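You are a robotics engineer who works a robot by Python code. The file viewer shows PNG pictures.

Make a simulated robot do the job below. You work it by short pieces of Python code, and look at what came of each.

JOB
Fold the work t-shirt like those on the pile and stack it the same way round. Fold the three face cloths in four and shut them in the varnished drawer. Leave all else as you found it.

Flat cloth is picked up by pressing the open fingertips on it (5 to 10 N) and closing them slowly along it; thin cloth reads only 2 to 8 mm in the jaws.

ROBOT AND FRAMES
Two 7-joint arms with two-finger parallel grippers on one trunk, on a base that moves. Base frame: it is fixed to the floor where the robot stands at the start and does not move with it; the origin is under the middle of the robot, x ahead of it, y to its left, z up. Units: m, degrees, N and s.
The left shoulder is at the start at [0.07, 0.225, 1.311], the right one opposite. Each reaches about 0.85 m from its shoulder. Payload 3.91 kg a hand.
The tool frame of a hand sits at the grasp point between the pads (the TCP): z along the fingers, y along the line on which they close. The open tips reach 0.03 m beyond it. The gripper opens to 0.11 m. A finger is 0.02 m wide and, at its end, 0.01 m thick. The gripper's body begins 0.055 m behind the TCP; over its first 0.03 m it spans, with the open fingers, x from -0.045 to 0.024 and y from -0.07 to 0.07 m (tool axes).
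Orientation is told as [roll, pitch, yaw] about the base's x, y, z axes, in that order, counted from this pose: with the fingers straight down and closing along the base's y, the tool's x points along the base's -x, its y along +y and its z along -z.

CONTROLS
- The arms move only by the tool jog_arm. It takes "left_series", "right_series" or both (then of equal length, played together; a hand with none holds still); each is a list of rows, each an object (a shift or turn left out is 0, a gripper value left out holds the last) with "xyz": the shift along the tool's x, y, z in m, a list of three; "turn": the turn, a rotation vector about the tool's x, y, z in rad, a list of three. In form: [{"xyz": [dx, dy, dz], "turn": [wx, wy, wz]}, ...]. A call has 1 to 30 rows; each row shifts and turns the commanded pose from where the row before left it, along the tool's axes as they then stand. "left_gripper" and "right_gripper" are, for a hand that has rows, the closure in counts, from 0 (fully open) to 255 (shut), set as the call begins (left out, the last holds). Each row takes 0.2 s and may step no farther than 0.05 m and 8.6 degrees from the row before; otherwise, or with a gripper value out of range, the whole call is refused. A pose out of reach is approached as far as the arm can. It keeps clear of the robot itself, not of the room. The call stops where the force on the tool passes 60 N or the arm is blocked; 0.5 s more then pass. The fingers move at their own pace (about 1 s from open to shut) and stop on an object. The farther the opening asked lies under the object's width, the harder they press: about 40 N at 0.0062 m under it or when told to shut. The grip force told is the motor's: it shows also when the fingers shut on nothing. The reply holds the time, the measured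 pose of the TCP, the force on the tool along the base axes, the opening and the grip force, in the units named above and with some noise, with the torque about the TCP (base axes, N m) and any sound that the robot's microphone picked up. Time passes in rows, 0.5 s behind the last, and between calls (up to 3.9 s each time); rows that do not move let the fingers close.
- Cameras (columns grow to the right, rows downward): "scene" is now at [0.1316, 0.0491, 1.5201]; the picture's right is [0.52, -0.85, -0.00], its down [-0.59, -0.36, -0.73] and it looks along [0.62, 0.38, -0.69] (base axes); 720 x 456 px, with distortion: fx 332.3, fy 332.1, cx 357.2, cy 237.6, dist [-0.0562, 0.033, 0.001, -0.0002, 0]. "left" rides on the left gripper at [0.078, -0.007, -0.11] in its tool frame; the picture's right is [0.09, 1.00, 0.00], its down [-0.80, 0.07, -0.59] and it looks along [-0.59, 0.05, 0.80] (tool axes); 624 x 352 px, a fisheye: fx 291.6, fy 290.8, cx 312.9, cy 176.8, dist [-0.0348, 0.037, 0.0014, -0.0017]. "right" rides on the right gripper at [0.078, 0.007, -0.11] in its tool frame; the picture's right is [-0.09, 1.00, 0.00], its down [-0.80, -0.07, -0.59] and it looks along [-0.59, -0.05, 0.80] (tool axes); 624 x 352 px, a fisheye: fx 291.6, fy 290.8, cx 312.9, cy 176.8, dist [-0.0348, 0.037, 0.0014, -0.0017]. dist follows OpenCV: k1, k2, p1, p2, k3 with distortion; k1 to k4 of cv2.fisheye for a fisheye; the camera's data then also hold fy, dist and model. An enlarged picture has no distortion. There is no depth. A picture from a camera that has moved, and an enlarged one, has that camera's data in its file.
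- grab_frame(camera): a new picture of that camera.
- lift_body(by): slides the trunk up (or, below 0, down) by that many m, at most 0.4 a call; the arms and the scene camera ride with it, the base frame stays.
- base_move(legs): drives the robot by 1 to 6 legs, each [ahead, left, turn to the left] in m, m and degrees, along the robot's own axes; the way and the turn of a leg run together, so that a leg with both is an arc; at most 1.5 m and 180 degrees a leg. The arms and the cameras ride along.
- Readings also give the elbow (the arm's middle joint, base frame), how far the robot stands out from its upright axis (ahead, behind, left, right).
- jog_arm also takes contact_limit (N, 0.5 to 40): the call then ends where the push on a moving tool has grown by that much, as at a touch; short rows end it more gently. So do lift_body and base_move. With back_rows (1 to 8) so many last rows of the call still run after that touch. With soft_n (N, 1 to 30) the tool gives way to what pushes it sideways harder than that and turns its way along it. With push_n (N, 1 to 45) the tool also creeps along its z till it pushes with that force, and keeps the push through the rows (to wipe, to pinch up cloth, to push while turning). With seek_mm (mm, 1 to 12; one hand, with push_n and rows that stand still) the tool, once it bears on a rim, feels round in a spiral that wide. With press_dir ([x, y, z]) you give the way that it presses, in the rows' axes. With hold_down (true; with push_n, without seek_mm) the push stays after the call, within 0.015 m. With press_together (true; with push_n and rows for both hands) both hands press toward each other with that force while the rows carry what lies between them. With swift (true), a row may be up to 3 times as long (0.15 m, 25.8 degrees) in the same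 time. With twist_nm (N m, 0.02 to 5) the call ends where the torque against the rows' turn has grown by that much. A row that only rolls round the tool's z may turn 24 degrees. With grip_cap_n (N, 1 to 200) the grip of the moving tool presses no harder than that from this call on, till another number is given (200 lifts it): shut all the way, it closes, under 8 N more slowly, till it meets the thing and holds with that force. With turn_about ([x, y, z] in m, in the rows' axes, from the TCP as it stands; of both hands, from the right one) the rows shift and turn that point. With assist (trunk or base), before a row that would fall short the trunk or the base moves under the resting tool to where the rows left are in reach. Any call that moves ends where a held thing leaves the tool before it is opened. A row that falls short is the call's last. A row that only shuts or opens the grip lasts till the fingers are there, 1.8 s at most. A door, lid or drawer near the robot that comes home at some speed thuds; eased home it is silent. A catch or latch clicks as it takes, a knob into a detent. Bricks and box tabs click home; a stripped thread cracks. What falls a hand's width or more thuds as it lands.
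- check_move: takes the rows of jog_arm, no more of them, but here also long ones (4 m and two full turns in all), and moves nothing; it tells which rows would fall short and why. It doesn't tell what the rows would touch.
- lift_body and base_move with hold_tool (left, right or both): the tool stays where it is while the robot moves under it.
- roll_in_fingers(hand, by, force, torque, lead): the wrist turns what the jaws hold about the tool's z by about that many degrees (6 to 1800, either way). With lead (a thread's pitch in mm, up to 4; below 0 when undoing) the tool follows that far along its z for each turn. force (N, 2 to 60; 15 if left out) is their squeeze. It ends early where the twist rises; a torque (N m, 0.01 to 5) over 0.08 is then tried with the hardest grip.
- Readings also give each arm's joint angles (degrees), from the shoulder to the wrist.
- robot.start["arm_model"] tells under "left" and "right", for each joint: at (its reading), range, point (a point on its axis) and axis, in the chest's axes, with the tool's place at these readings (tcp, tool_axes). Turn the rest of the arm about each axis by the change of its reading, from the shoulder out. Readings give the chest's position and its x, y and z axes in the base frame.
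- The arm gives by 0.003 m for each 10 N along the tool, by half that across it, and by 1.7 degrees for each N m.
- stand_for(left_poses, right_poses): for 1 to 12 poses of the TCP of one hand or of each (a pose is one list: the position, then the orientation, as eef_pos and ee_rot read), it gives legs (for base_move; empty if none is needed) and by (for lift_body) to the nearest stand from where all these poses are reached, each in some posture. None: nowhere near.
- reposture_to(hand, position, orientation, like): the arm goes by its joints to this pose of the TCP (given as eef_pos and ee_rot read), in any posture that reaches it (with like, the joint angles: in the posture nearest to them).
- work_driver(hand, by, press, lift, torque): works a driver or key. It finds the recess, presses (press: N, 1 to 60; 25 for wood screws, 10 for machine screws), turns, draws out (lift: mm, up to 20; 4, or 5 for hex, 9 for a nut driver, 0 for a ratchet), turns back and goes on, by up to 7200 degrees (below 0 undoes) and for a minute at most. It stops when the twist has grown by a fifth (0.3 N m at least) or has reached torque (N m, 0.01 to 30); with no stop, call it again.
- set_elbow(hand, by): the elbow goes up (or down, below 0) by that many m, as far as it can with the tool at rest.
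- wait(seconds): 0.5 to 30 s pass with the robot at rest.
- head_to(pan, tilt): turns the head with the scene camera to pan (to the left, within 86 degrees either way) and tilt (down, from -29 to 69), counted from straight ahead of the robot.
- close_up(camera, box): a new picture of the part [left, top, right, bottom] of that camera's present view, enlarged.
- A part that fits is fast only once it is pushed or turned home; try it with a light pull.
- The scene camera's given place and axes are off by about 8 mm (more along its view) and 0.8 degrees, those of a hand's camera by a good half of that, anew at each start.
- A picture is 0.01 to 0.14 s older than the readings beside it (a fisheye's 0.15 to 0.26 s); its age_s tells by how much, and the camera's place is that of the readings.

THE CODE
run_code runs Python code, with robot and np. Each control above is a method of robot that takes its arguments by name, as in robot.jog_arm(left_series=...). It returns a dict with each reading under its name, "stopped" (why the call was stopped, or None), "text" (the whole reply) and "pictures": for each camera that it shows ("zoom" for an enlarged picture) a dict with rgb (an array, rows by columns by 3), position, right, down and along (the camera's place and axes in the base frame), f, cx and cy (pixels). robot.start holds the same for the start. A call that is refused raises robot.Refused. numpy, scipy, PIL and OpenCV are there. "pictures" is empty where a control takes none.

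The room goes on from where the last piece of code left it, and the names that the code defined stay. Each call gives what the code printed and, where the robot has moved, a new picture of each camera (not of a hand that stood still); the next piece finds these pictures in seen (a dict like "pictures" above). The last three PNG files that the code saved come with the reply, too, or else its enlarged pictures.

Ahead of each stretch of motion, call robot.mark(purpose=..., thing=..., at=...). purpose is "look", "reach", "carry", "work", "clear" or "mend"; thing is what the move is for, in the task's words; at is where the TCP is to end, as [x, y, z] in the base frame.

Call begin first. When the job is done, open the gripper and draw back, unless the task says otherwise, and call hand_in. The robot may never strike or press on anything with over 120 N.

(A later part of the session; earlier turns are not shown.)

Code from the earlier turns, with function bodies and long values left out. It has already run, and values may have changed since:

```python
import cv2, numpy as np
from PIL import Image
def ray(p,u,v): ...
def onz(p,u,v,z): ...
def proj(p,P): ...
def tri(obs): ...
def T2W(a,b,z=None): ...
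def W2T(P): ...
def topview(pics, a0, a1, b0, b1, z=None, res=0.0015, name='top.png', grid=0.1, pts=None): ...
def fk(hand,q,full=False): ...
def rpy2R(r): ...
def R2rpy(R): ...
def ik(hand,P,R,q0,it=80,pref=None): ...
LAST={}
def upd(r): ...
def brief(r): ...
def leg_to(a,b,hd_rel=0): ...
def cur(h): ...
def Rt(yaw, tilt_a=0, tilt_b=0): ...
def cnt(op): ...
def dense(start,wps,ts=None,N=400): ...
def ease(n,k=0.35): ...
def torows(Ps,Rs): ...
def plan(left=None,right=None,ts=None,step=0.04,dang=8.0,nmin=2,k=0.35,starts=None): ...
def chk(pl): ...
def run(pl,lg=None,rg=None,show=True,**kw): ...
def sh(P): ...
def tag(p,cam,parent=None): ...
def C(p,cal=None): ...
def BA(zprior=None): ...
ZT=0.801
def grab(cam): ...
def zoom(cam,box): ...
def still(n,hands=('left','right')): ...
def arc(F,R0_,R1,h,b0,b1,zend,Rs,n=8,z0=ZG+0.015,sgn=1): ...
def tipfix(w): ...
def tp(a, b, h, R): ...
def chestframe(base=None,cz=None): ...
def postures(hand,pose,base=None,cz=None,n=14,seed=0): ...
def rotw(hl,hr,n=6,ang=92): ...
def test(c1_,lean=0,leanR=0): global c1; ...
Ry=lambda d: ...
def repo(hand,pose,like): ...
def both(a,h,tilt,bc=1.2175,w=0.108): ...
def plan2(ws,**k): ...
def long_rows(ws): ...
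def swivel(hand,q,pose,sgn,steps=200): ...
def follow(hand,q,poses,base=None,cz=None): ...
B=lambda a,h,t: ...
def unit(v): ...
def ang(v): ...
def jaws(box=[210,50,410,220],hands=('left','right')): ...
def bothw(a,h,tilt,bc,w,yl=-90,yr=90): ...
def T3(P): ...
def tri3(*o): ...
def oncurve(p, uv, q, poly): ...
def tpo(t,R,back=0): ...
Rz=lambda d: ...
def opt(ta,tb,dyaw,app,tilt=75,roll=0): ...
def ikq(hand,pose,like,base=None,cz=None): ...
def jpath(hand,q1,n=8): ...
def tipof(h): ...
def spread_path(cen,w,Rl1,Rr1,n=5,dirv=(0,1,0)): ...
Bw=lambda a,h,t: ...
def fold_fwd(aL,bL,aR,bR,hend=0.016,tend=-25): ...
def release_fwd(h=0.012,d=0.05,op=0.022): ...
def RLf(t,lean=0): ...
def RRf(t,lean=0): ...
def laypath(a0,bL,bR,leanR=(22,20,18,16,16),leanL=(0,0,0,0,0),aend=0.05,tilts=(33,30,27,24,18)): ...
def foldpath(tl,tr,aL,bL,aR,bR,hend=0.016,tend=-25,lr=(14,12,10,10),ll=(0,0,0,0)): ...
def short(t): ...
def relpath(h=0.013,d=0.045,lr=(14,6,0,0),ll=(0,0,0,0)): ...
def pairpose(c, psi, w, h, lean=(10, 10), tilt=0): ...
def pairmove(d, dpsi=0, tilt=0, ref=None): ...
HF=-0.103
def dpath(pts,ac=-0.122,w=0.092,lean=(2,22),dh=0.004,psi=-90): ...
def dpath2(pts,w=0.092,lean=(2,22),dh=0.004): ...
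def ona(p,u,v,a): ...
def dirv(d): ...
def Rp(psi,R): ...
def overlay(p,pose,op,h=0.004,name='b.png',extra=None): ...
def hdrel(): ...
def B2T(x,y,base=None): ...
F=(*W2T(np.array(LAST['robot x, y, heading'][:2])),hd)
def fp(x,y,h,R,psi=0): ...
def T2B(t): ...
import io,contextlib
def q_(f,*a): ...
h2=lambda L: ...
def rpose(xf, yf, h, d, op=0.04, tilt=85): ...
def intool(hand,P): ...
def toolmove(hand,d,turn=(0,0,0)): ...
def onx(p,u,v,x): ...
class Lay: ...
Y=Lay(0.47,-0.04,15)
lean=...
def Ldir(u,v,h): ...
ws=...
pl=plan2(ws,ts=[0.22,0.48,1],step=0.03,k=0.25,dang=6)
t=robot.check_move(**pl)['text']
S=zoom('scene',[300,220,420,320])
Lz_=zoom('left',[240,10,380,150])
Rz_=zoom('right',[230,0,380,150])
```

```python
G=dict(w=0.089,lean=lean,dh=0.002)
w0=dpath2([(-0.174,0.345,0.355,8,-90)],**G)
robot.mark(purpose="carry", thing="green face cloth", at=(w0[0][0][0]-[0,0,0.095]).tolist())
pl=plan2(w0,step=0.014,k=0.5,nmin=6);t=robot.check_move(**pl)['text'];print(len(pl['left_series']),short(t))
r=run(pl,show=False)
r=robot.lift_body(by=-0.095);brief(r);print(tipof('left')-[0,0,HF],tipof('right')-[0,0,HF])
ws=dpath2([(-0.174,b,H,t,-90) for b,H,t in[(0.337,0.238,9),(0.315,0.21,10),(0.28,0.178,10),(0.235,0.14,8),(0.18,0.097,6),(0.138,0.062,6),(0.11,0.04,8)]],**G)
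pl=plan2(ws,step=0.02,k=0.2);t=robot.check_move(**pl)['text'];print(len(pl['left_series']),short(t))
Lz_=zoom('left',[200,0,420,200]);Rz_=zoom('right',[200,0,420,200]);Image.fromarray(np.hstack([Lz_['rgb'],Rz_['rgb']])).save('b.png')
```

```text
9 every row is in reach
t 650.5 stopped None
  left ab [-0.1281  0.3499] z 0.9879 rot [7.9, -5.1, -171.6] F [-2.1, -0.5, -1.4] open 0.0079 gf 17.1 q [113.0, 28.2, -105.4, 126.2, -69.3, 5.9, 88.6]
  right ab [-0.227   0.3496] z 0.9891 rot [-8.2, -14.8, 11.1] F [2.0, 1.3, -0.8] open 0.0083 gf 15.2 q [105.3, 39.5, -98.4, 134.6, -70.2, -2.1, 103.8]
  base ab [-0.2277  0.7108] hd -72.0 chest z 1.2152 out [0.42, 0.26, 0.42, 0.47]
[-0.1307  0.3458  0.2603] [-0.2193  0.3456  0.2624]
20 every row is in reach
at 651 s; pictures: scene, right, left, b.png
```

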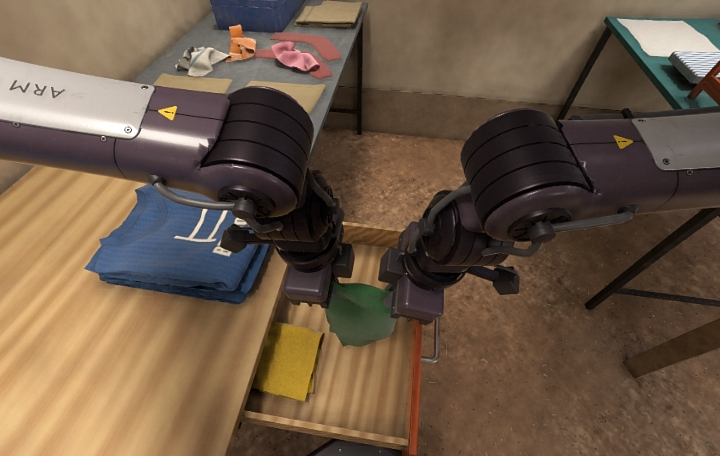

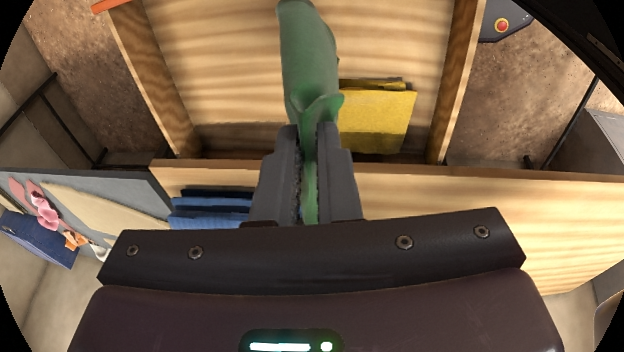

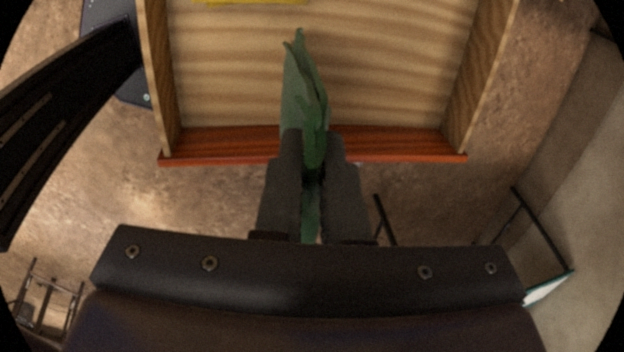

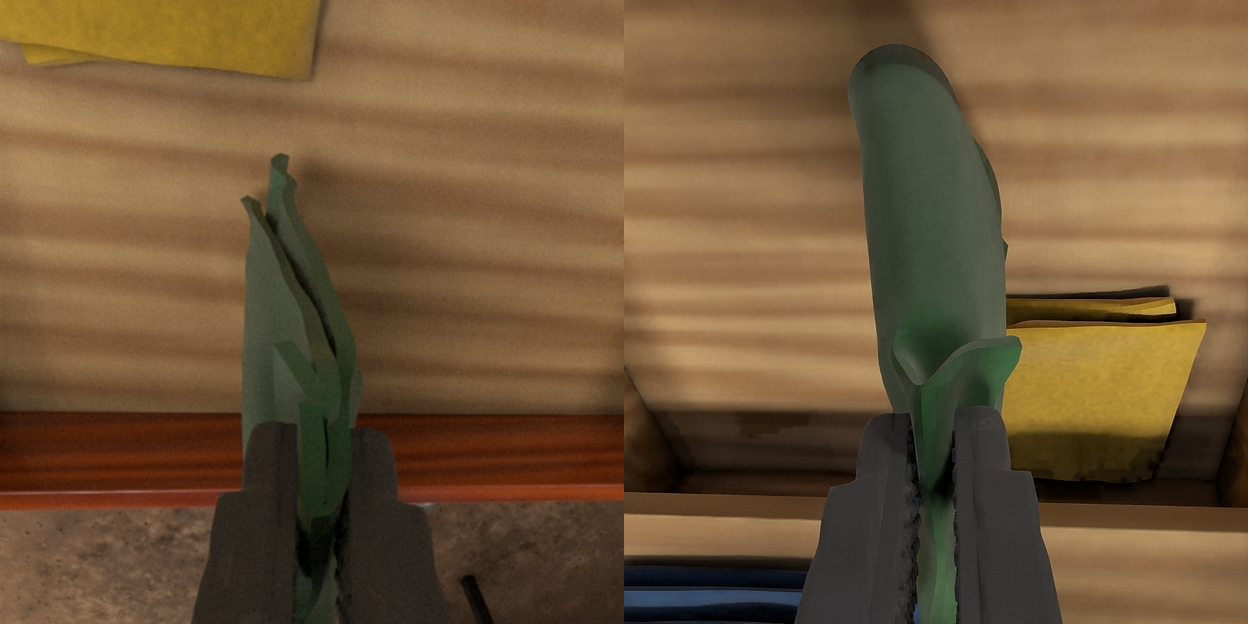

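```python
ws=dpath2([(-0.174,b,H,t,-90) for b,H,t in[(0.385,0.252,9),(0.375,0.236,10),(0.34,0.22,10),(0.295,0.192,10),(0.24,0.147,8),(0.18,0.097,6),(0.138,0.062,6),(0.108,0.04,8)]],**G)
pl=plan2(ws,ts=[0.17,0.25,0.35,0.47,0.62,0.78,0.9,1],step=0.02,k=0.15);t=robot.check_move(**pl)['text'];print(len(pl['left_series']),short(t))
if 'every row' in t:
    robot.mark(purpose="work", thing="green face cloth", at=ws[-1][0][0].tolist())
    r=run(pl)
    S=zoom('scene',[270,230,450,370])
    topview([S],-0.3,0.0,0.06,0.48,res=0.0005,z=ZT+HF+0.006,grid=0.05)
    Rz_=zoom('right',[120,0,560,260]);Lz_=zoom('left',[30,0,470,260]);Image.fromarray(np.hstack([Lz_['rgb'],Rz_['rgb']])).save('b.png')
```

```text
28 every row is in reach
t 658.2 stopped None
  left ab [-0.1261  0.111 ] z 0.7673 rot [8.0, -4.8, -171.7] F [-3.6, -1.3, -0.8] open 0.0079 gf 16.9 q [82.0, -3.4, -124.7, 45.0, -49.5, 14.3, 48.7]
  right ab [-0.225   0.1107] z 0.7692 rot [-8.3, -14.9, 11.0] F [3.1, 2.2, 0.2] open 0.0083 gf 14.2 q [80.7, 21.7, -114.1, 67.3, -44.2, 3.4, 57.1]
  base ab [-0.2277  0.7108] hd -72.0 chest z 1.2158 out [0.66, 0.26, 0.29, 0.4]
   ["left joints allow a turn about the tool's z of: [240.0, -240.0]", "right joints allow a turn about the tool's z of: [220.0, -250.0]"]
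at 658 s; pictures: scene, right, left, top.png, b.png
```

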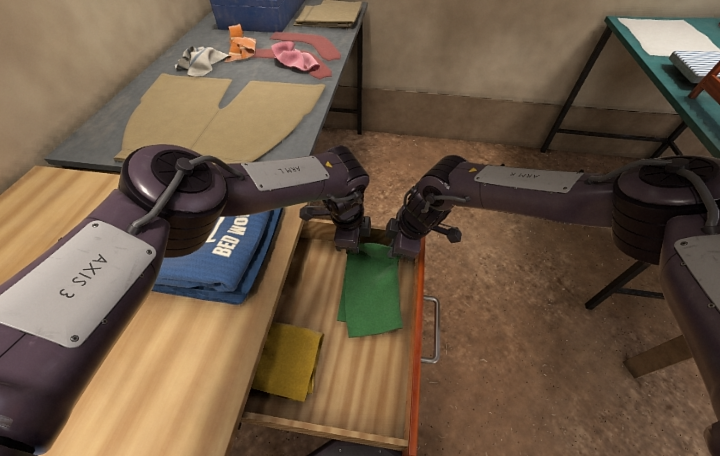

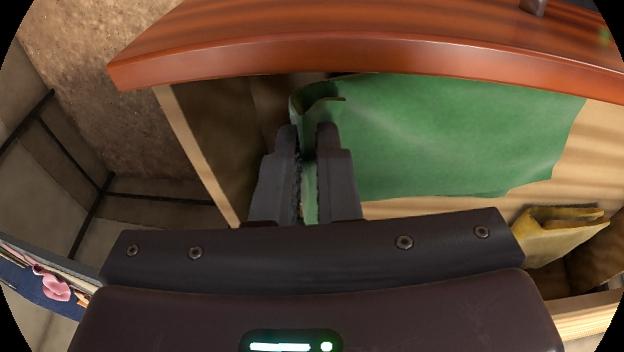

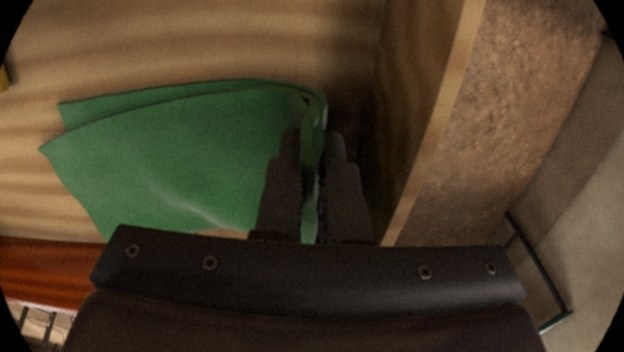

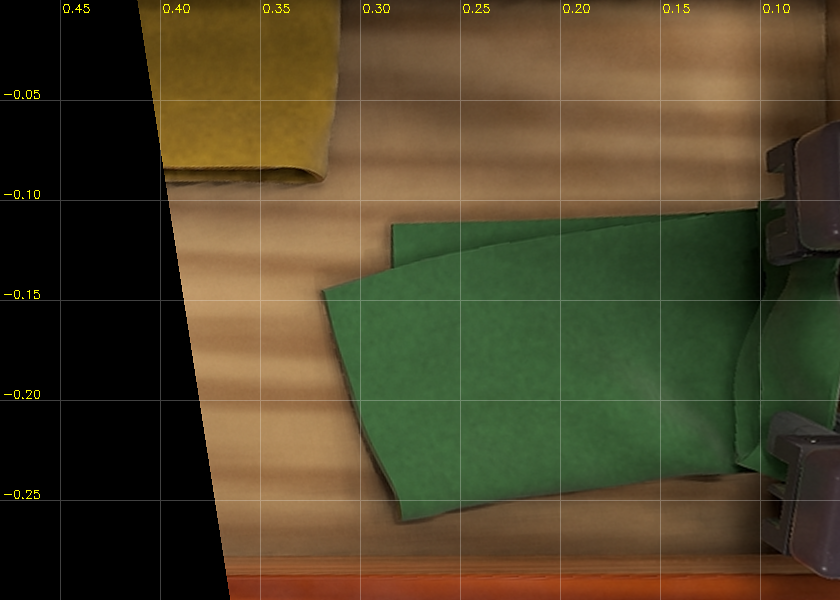

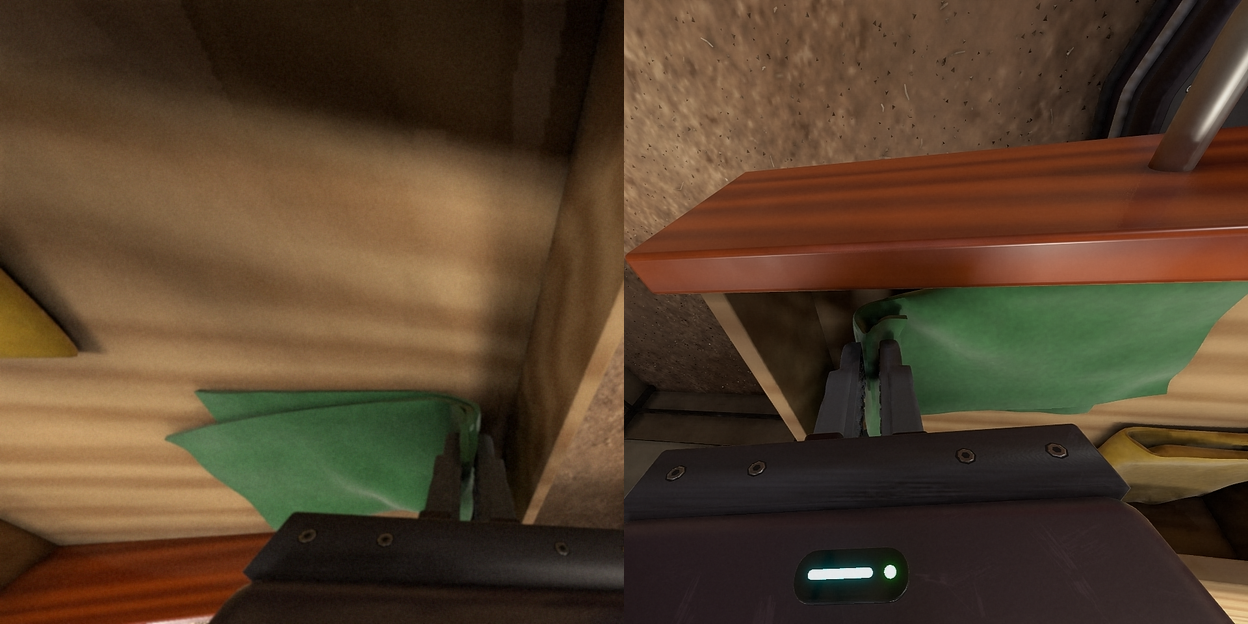

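```python
for te in(-22,-16):
    ws=dpath2([(-0.176,0.125,0.07,4,-89),(-0.179,0.165,0.077,-4,-87),(-0.182,0.195,0.065,te*0.65,-85.5),(-0.183,0.21,0.053,te,-85)],**G)
    pl=plan2(ws,step=0.016,k=0.25,dang=4);t=robot.check_move(**pl)['text'];print(te,len(pl['left_series']),short(t))
    if 'every row' in t:break
if 'every row' in t:
    robot.mark(purpose="work", thing="green face cloth", at=ws[-1][0][0].tolist())
    r=run(pl)
    S=zoom('scene',[300,230,440,350]);Image.fromarray(np.clip(S['rgb']*1.4,0,255).astype(np.uint8)).save('a.png')
    topview([S],-0.3,-0.05,0.08,0.38,res=0.0004,z=ZT+HF+0.008,grid=0.05)
    Rz_=zoom('right',[150,0,480,240]);Lz_=zoom('left',[130,0,470,240]);Image.fromarray(np.clip(np.hstack([Lz_['rgb'],Rz_['rgb']])*1.4,0,255).astype(np.uint8)).save('b.png')
```

```text
-22 13 every row is in reach
t 661.3 stopped None
  left ab [-0.1358  0.2016] z 0.7788 rot [-21.8, -4.5, -164.4] F [-1.5, -2.1, -2.2] open 0.0076 gf 15.3 q [79.6, -15.3, -137.7, 28.6, -68.5, 51.4, 46.0]
  right ab [-0.2344  0.1942] z 0.7796 rot [22.3, -14.1, 8.4] F [2.2, 2.3, -1.9] open 0.0079 gf 13.7 q [81.5, 15.0, -116.8, 57.3, -62.5, 33.9, 52.6]
  base ab [-0.2277  0.7108] hd -72.0 chest z 1.214 out [0.65, 0.26, 0.29, 0.37]
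   ["left joints allow a turn about the tool's z of: [230.0, -40.0]", "right joints allow a turn about the tool's z of: [130.0, -250.0]"]
at 661 s; pictures: scene, right, left, a.png, top.png, b.png
```

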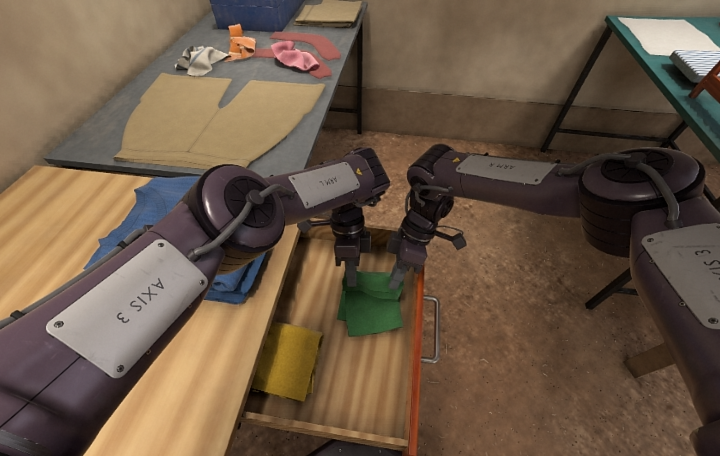

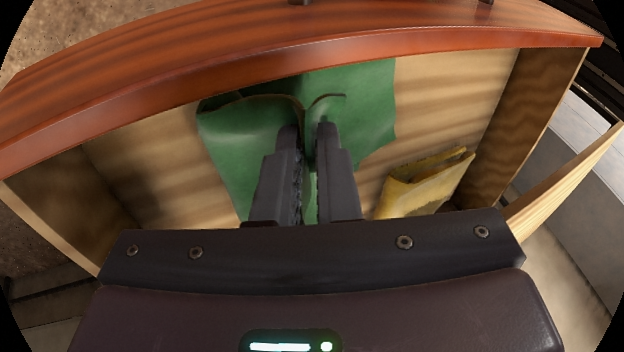

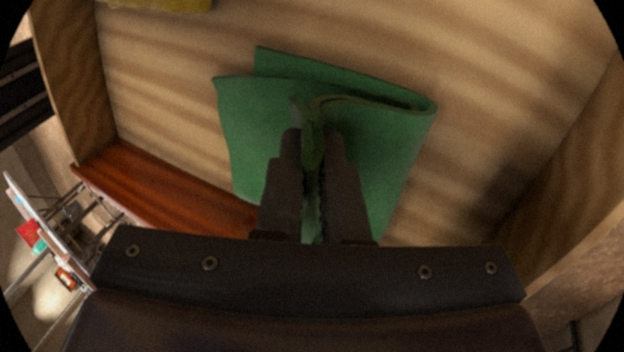

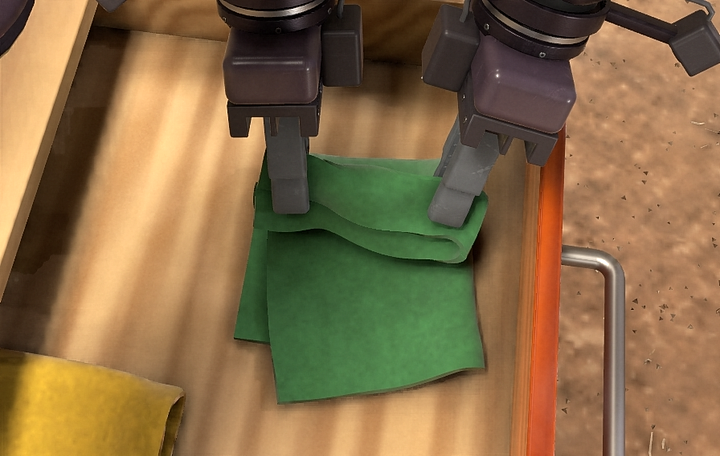

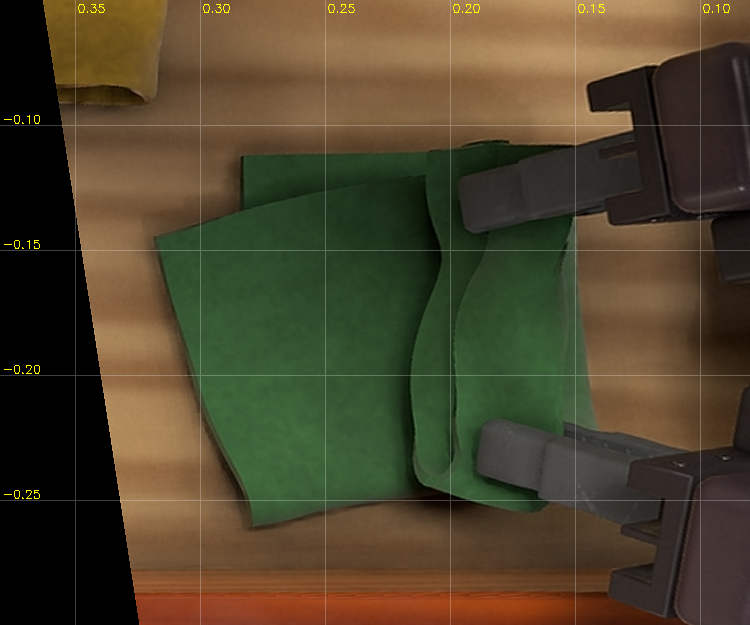

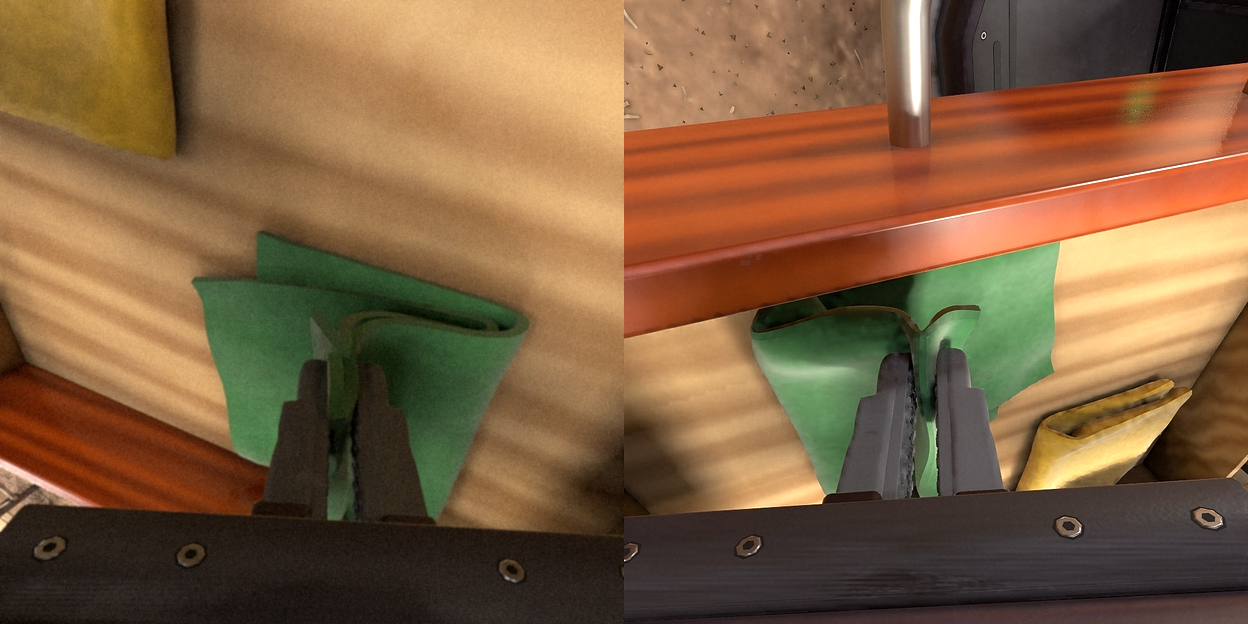

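```python
ws=dpath2([(-0.185,0.2245,0.053,-22,-81.5)],**G)
r=run(plan2(ws,nmin=3,k=0.4),show=False)
ws=dpath2([(-0.185,0.2245,0.066,-22,-81.5)],**G)
robot.mark(purpose="clear", thing="green face cloth", at=ws[-1][0][0].tolist())
pl=plan2(ws,nmin=4,k=0.5)
for k_ in pl: pl[k_]=[dict(xyz=[0,0,0])]*4+pl[k_][:]
r=run(pl,lg=cnt(0.085),rg=cnt(0.085))
S=zoom('scene',[300,230,440,350]);Image.fromarray(np.clip(S['rgb']*1.4,0,255).astype(np.uint8)).save('a.png')
topview([S],-0.3,-0.05,0.08,0.38,res=0.0004,z=ZT+HF+0.012,grid=0.05)
Rz_=zoom('right',[150,0,480,240]);Lz_=zoom('left',[130,0,470,240]);Image.fromarray(np.clip(np.hstack([Lz_['rgb'],Rz_['rgb']])*1.4,0,255).astype(np.uint8)).save('b.png')
```

```text
t 666.3 stopped None
  left ab [-0.1361  0.2204] z 0.7915 rot [-22.1, -4.4, -160.5] F [-1.2, -1.5, -1.0] open 0.0851 gf 0.0 q [82.2, -5.6, -122.0, 42.9, -72.6, 36.7, 50.4]
  right ab [-0.236   0.2058] z 0.7933 rot [22.7, -13.5, 12.0] F [0.1, 0.6, -2.8] open 0.0848 gf 0.0 q [83.5, 15.9, -116.8, 61.2, -64.7, 33.5, 51.2]
  base ab [-0.2277  0.7108] hd -72.0 chest z 1.214 out [0.63, 0.26, 0.28, 0.37]
   ["left joints allow a turn about the tool's z of: [250.0, -130.0]", "right joints allow a turn about the tool's z of: [130.0, -250.0]"]
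at 666 s; pictures: scene, right, left, a.png, top.png, b.png
```

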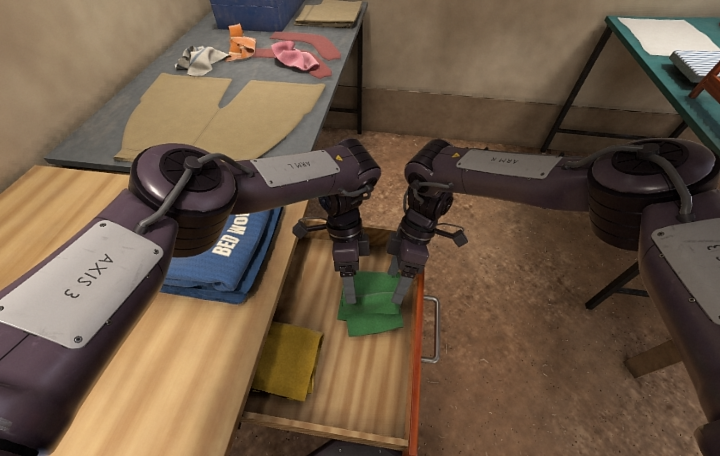

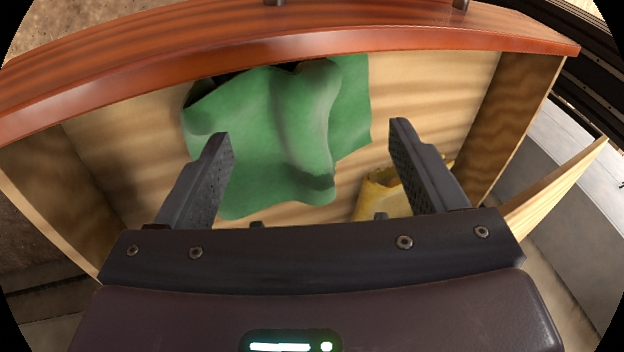

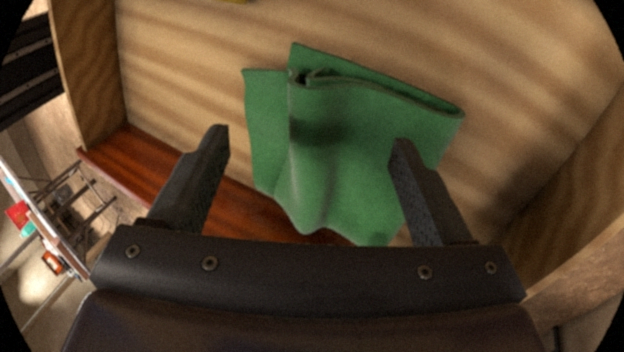

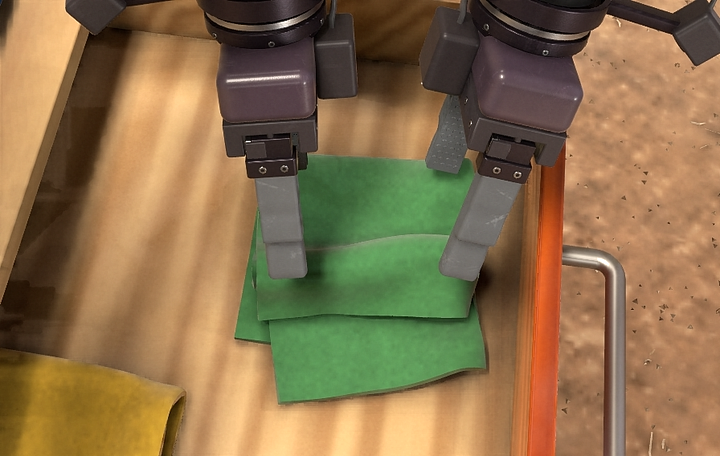

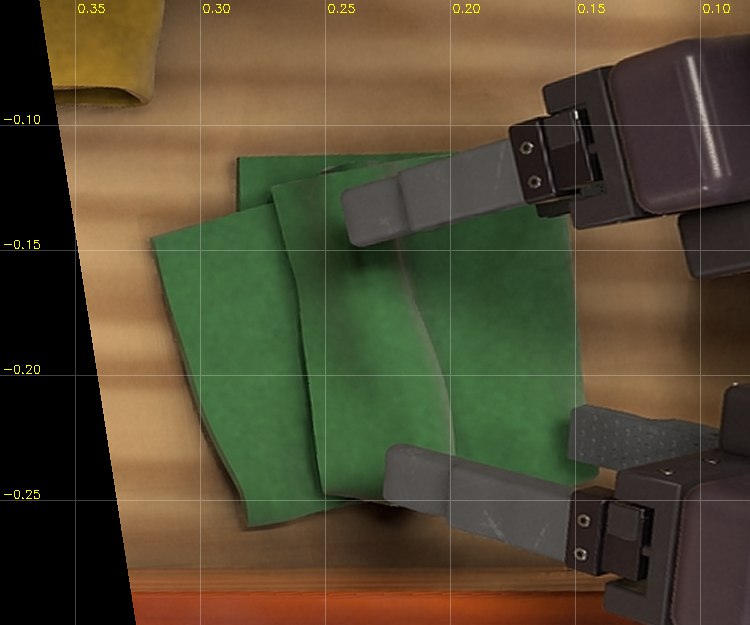

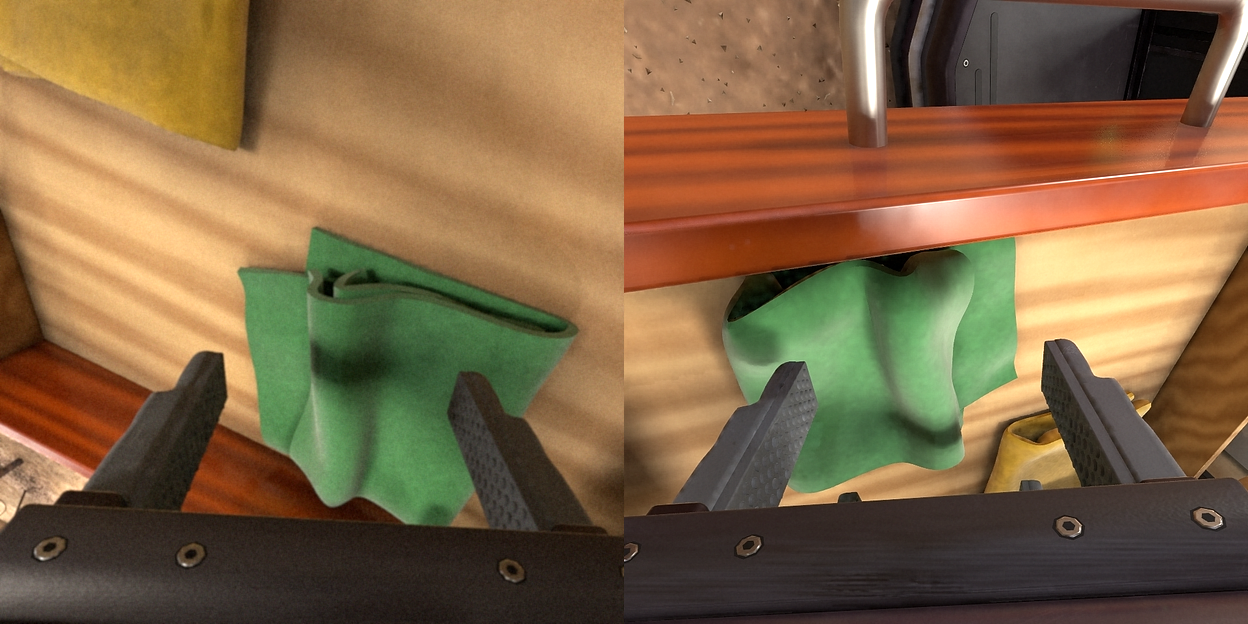

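```python
S=zoom('scene',[330,275,410,342]);Image.fromarray(np.clip(S['rgb']*1.7,0,255).astype(np.uint8)).resize((1440,912),Image.LANCZOS).save('a.png')
Rz_=zoom('right',[250,35,380,165]);Lz_=zoom('left',[260,40,360,130]);Image.fromarray(np.clip(np.hstack([Lz_['rgb'],Rz_['rgb']])*1.9,0,255).astype(np.uint8)).save('b.png')
```

```text
at 666 s; pictures: a.png, b.png
```

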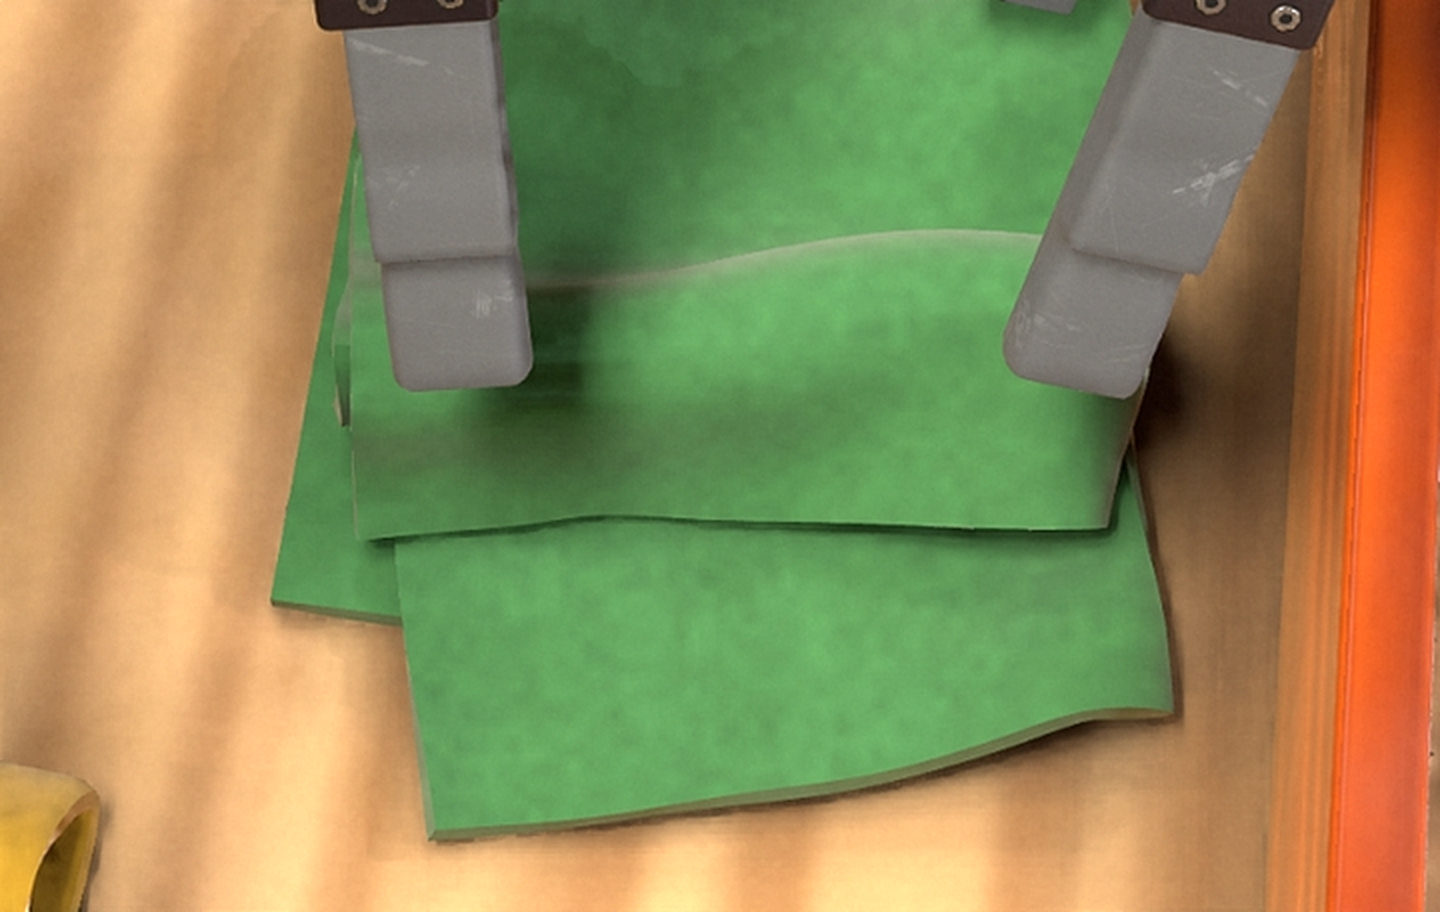

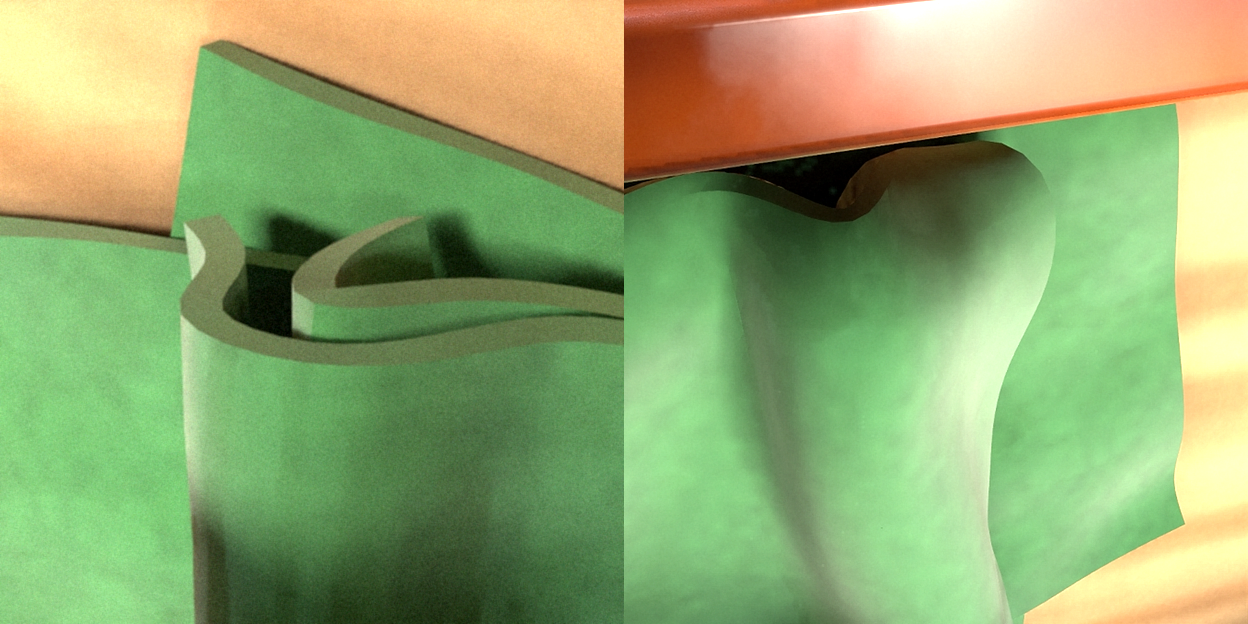

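```python
P,e=tri([(S,178.5,270),(Lz_,186,222)]);print(T3(P)-[0,0,HF],e);aL=T3(P)[0]
for n,uv in dict(kink=(204,268),front=(182,300),crest=(260,352),top=(350,364),back=(560,342),icrest=(314,303),ikink=(293,290),iend=(420,218)).items():print(n,ona(Lz_,*uv,aL).round(4),ona(Lz_,*uv,aL+0.004).round(4))
P,e=tri([(S,555,263),(Rz_,1050-624,190)]);print('R',T3(P)-[0,0,HF],e)
for n,uv in dict(crest=(840,221),back=(720,190),front=(890,170),lip=(990,143)).items():print(n,ona(Rz_,uv[0]-624,uv[1],-0.249).round(4))
sil=[(x/2,y/2) for x,y in[(360,280),(530,287),(660,275),(800,245),(930,229),(1040,236)]]
for uv in[(880,300),(890,400),(910,500)]:
    with contextlib.redirect_stdout(io.StringIO()):P=oncurve(Rz_,(uv[0]-624,uv[1]),S,sil)
    print(T3(P)-[0,0,HF])
```

```text
[-0.1268  0.273   0.0161] [0.001543383130011873, 0.0015433831300119389]
kink [-0.1268  0.2647  0.0275] [-0.1228  0.2616  0.0356]
front [-0.1268  0.2631  0.0359] [-0.1228  0.2601  0.0436]
crest [-0.1268  0.2525  0.0395] [-0.1228  0.25    0.047 ]
top [-0.1268  0.2445  0.0344] [-0.1228  0.2424  0.0422]
back [-0.1268  0.2283  0.0104] [-0.1228  0.227   0.0194]
icrest [-0.1268  0.2526  0.025 ] [-0.1228  0.2501  0.0332]
ikink [-0.1268  0.2555  0.0241] [-0.1228  0.2529  0.0324]
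iend [-0.1268  0.2519 -0.0065] [-0.1228  0.2494  0.0033]
R [-0.2475  0.257   0.0255] [2.5308725214117863e-05, 2.5308725214148278e-05]
crest [-0.249   0.2229  0.0274]
back [-0.249   0.2099  0.0139]
front [-0.249   0.2353  0.0154]
lip [-0.249   0.2534  0.0117]
[-0.237   0.22    0.0411]
[-0.2322  0.2208  0.0496]
[-0.2208  0.223   0.0552]
at 666 s; pictures: none, as the robot has not moved
```

```python
def dp(l,r,tilt,psi=-80,lean=lean):
    return tp(l[0],l[1],HF+l[2],Rp(psi,RLf(tilt,lean[0]))),tp(r[0],r[1],HF+r[2],Rp(psi,RRf(tilt,lean[1])))
ws=[dp((-0.141,0.245,0.062),(-0.229,0.226,0.064),-8,-78),dp((-0.141,0.25,0.04),(-0.229,0.229,0.046),0,-77),dp((-0.141,0.25,0.024),(-0.229,0.23,0.031),0,-77)]
pl=plan2(ws,ts=[0.45,0.75,1],nmin=8,k=0.3,dang=5);t=robot.check_move(**pl)['text'];print(len(pl['left_series']),short(t))
if 'every row' in t:
    robot.mark(purpose="mend", thing="green face cloth", at=ws[-1][0][0].tolist())
    r=run(pl,lg=cnt(0.052),rg=cnt(0.056),show=False)
    Rz_=zoom('right',[210,40,420,200]);Lz_=zoom('left',[210,40,420,200]);Image.fromarray(np.clip(np.hstack([Lz_['rgb'],Rz_['rgb']])*1.9,0,255).astype(np.uint8)).save('b.png')
```

```text
8 every row is in reach
at 669 s; pictures: scene, right, left, b.png
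```

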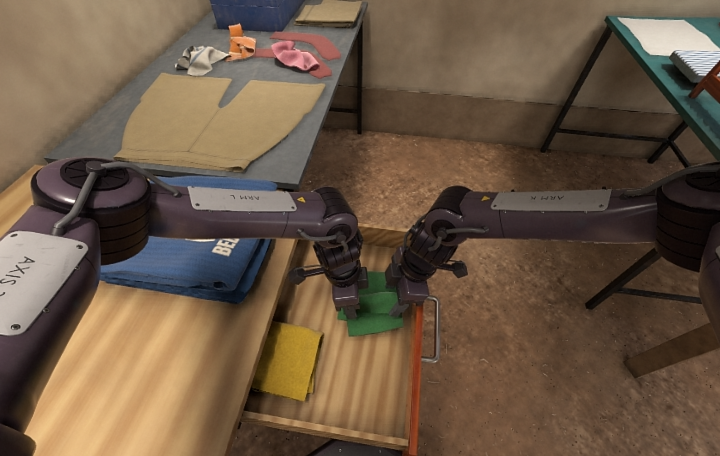

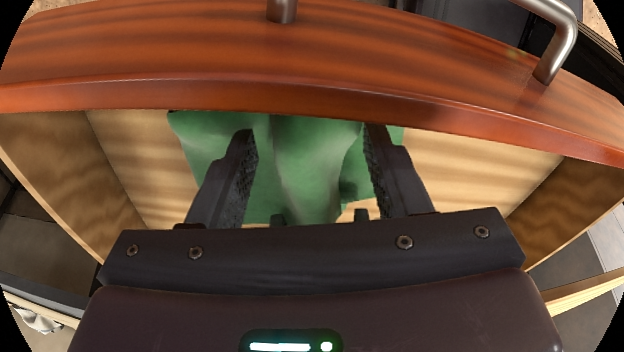

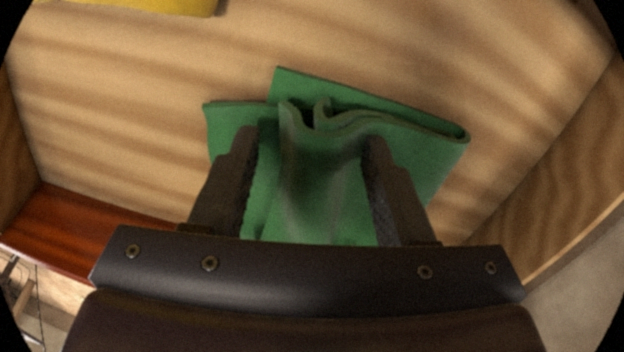

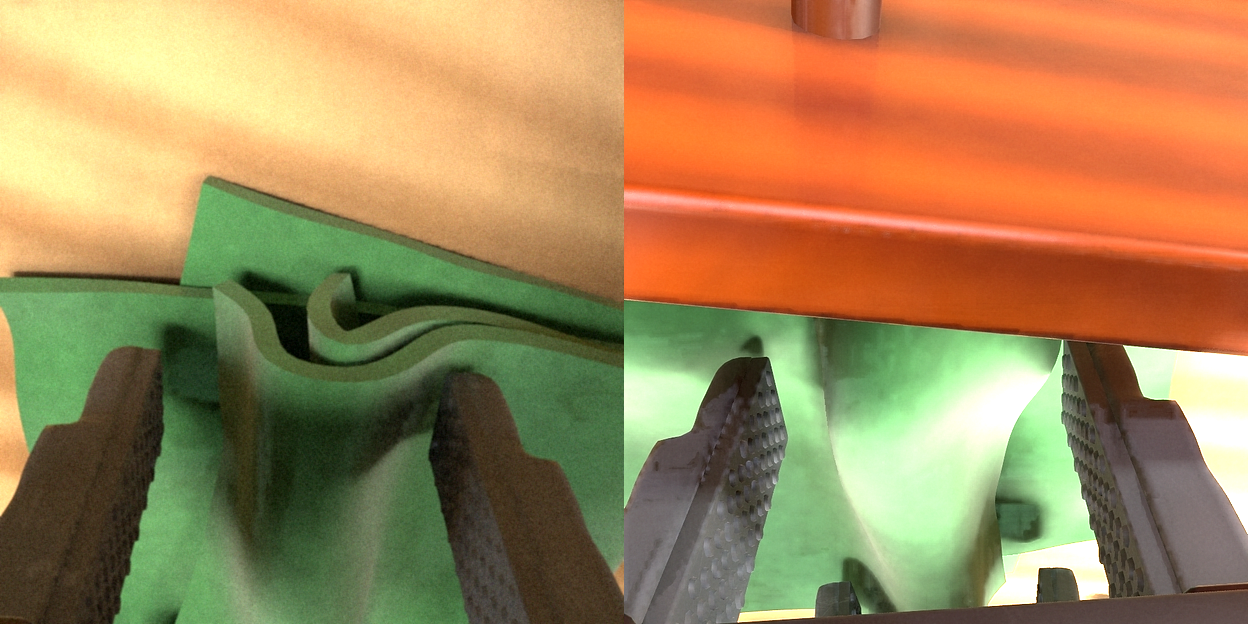

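```python
r=run(still(6),lg=255,rg=255,grip_cap_n=10,show=False);print(LAST['left_opening'],LAST['right_opening'])
ws=[dp((-0.141,0.249,0.042),(-0.229,0.228,0.048),-8,-77),dp((-0.141,0.243,0.062),(-0.229,0.222,0.064),-24,-77)]
pl=plan2(ws,nmin=6,k=0.3,dang=5);t=robot.check_move(**pl)['text'];print(len(pl['left_series']),short(t))
if 'every row' in t:
    r=run(pl)
    Rz_=zoom('right',[210,20,420,200]);Lz_=zoom('left',[210,20,420,200]);Image.fromarray(np.clip(np.hstack([Lz_['rgb'],Rz_['rgb']])*1.9,0,255).astype(np.uint8)).save('b.png')
    S=zoom('scene',[325,260,415,342]);Image.fromarray(np.clip(S['rgb']*1.7,0,255).astype(np.uint8)).save('a.png')
```

```text
0.0129 0.0083
6 every row is in reach
t 676.2 stopped None
  left ab [-0.1354  0.2319] z 0.7866 rot [-24.0, -4.6, -156.2] F [-1.8, -1.0, 0.5] open 0.0129 gf 8.6 q [80.9, -2.4, -118.8, 46.1, -72.5, 34.7, 54.4]
  right ab [-0.2333  0.2085] z 0.7882 rot [24.4, -14.0, 15.7] F [-0.2, 1.1, -3.8] open 0.0079 gf 14.3 q [82.8, 12.1, -119.0, 56.3, -66.4, 37.3, 45.6]
  base ab [-0.2277  0.7108] hd -72.0 chest z 1.2148 out [0.63, 0.26, 0.29, 0.35]
   ["left joints allow a turn about the tool's z of: [250.0, -120.0]", "right joints allow a turn about the tool's z of: [140.0, -240.0]"]
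at 676 s; pictures: scene, right, left, b.png, a.png
```

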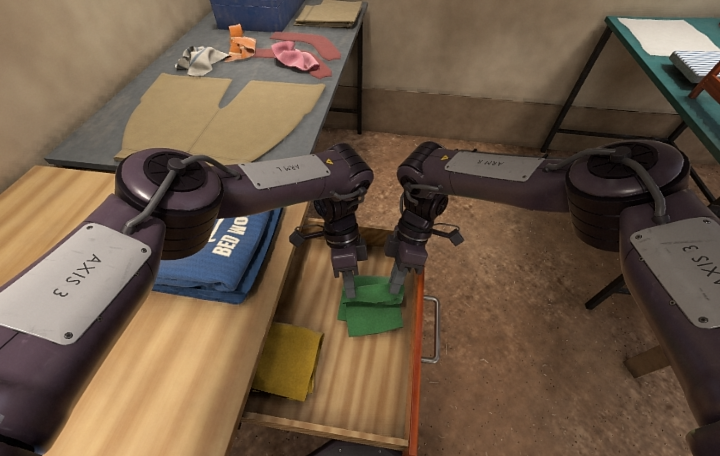

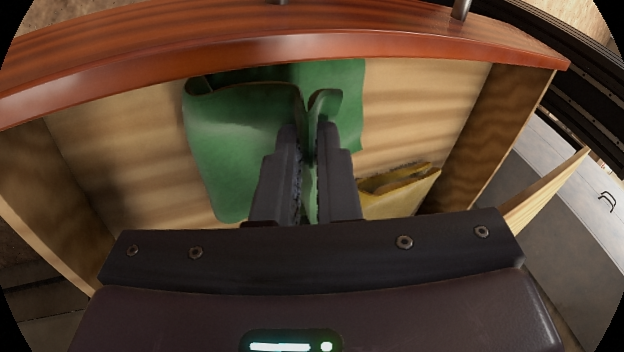

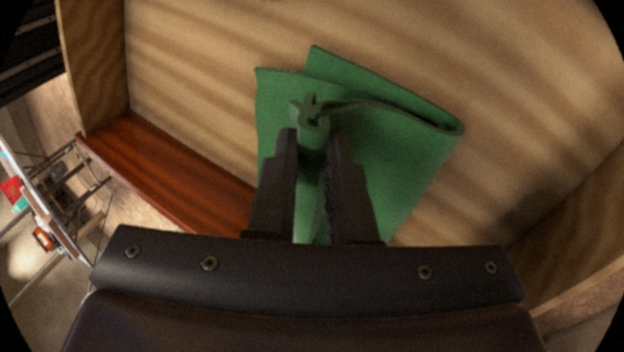

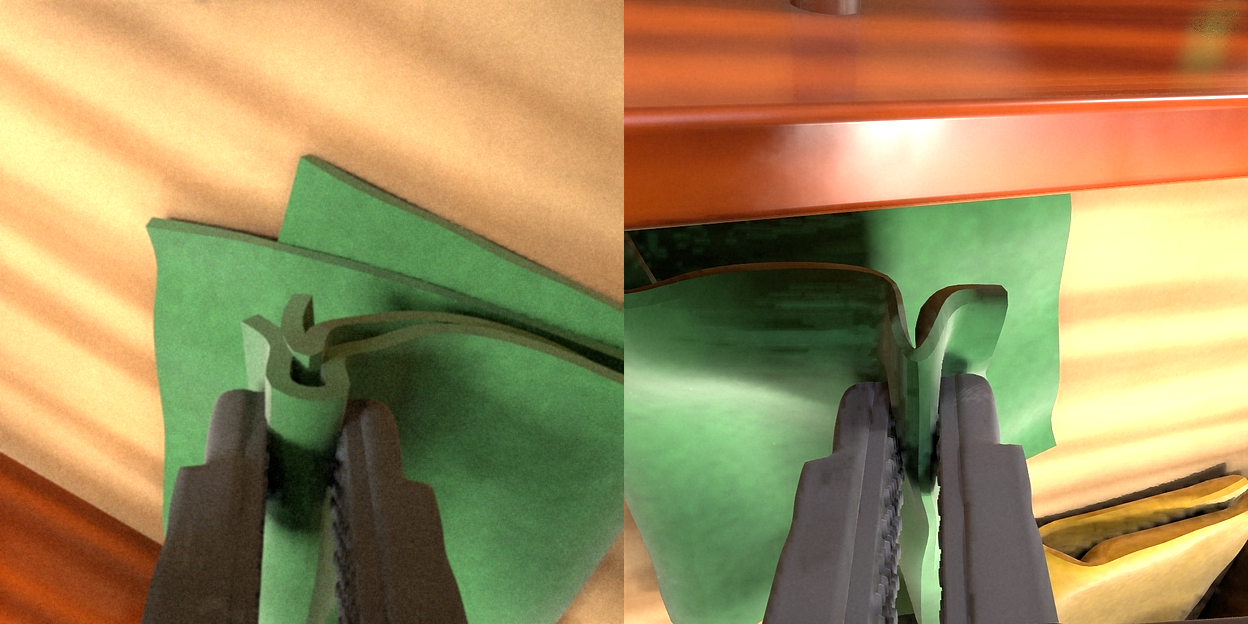

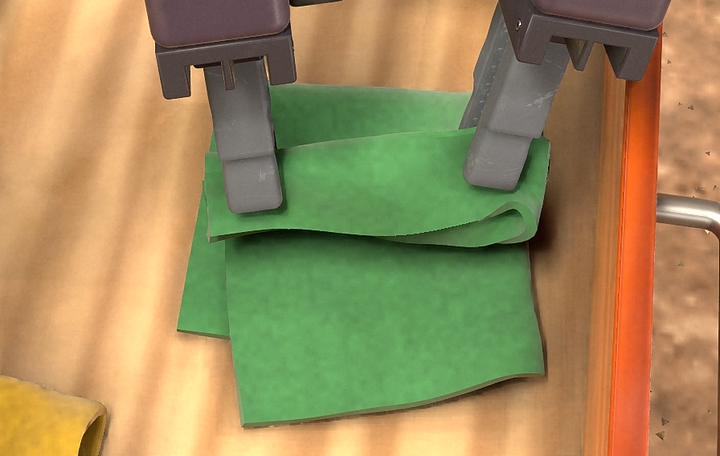

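```python
ws=[dp((-0.143,0.262,0.047),(-0.231,0.241,0.052),-22,-77),dp((-0.144,0.269,0.028),(-0.232,0.248,0.034),-18,-77),dp((-0.142,0.259,0.021),(-0.23,0.238,0.026),-8,-77),dp((-0.141,0.249,0.019),(-0.229,0.228,0.022),0,-77)]
pl=plan2(ws,ts=[0.3,0.55,0.78,1],nmin=12,k=0.2,dang=4);t=robot.check_move(**pl)['text'];print(len(pl['left_series']),short(t))
if 'every row' in t:
    robot.mark(purpose="mend", thing="green face cloth", at=ws[-1][0][0].tolist())
    r=run(pl)
    Rz_=zoom('right',[210,20,420,200]);Lz_=zoom('left',[210,20,420,200]);Image.fromarray(np.clip(np.hstack([Lz_['rgb'],Rz_['rgb']])*1.9,0,255).astype(np.uint8)).save('b.png')
    S=zoom('scene',[325,260,415,342]);Image.fromarray(np.clip(S['rgb']*1.7,0,255).astype(np.uint8)).save('a.png')
```

```text
13 every row is in reach
t 679.3 stopped None
  left ab [-0.1392  0.2514] z 0.7477 rot [-0.1, -4.8, -157.8] F [-3.7, -2.7, 1.0] open 0.0129 gf 8.9 q [78.8, 11.8, -114.2, 77.7, -57.3, -3.8, 70.6]
  right ab [-0.2374  0.2274] z 0.7499 rot [0.2, -15.1, 21.8] F [3.1, 2.3, -0.8] open 0.0076 gf 13.0 q [80.1, 28.5, -116.3, 85.1, -46.4, 2.9, 52.9]
  base ab [-0.2277  0.7108] hd -72.0 chest z 1.2148 out [0.53, 0.26, 0.34, 0.43]
   ["left joints allow a turn about the tool's z of: [260.0, -120.0]", "right joints allow a turn about the tool's z of: [140.0, -240.0]"]
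at 679 s; pictures: scene, right, left, b.png, a.png
```

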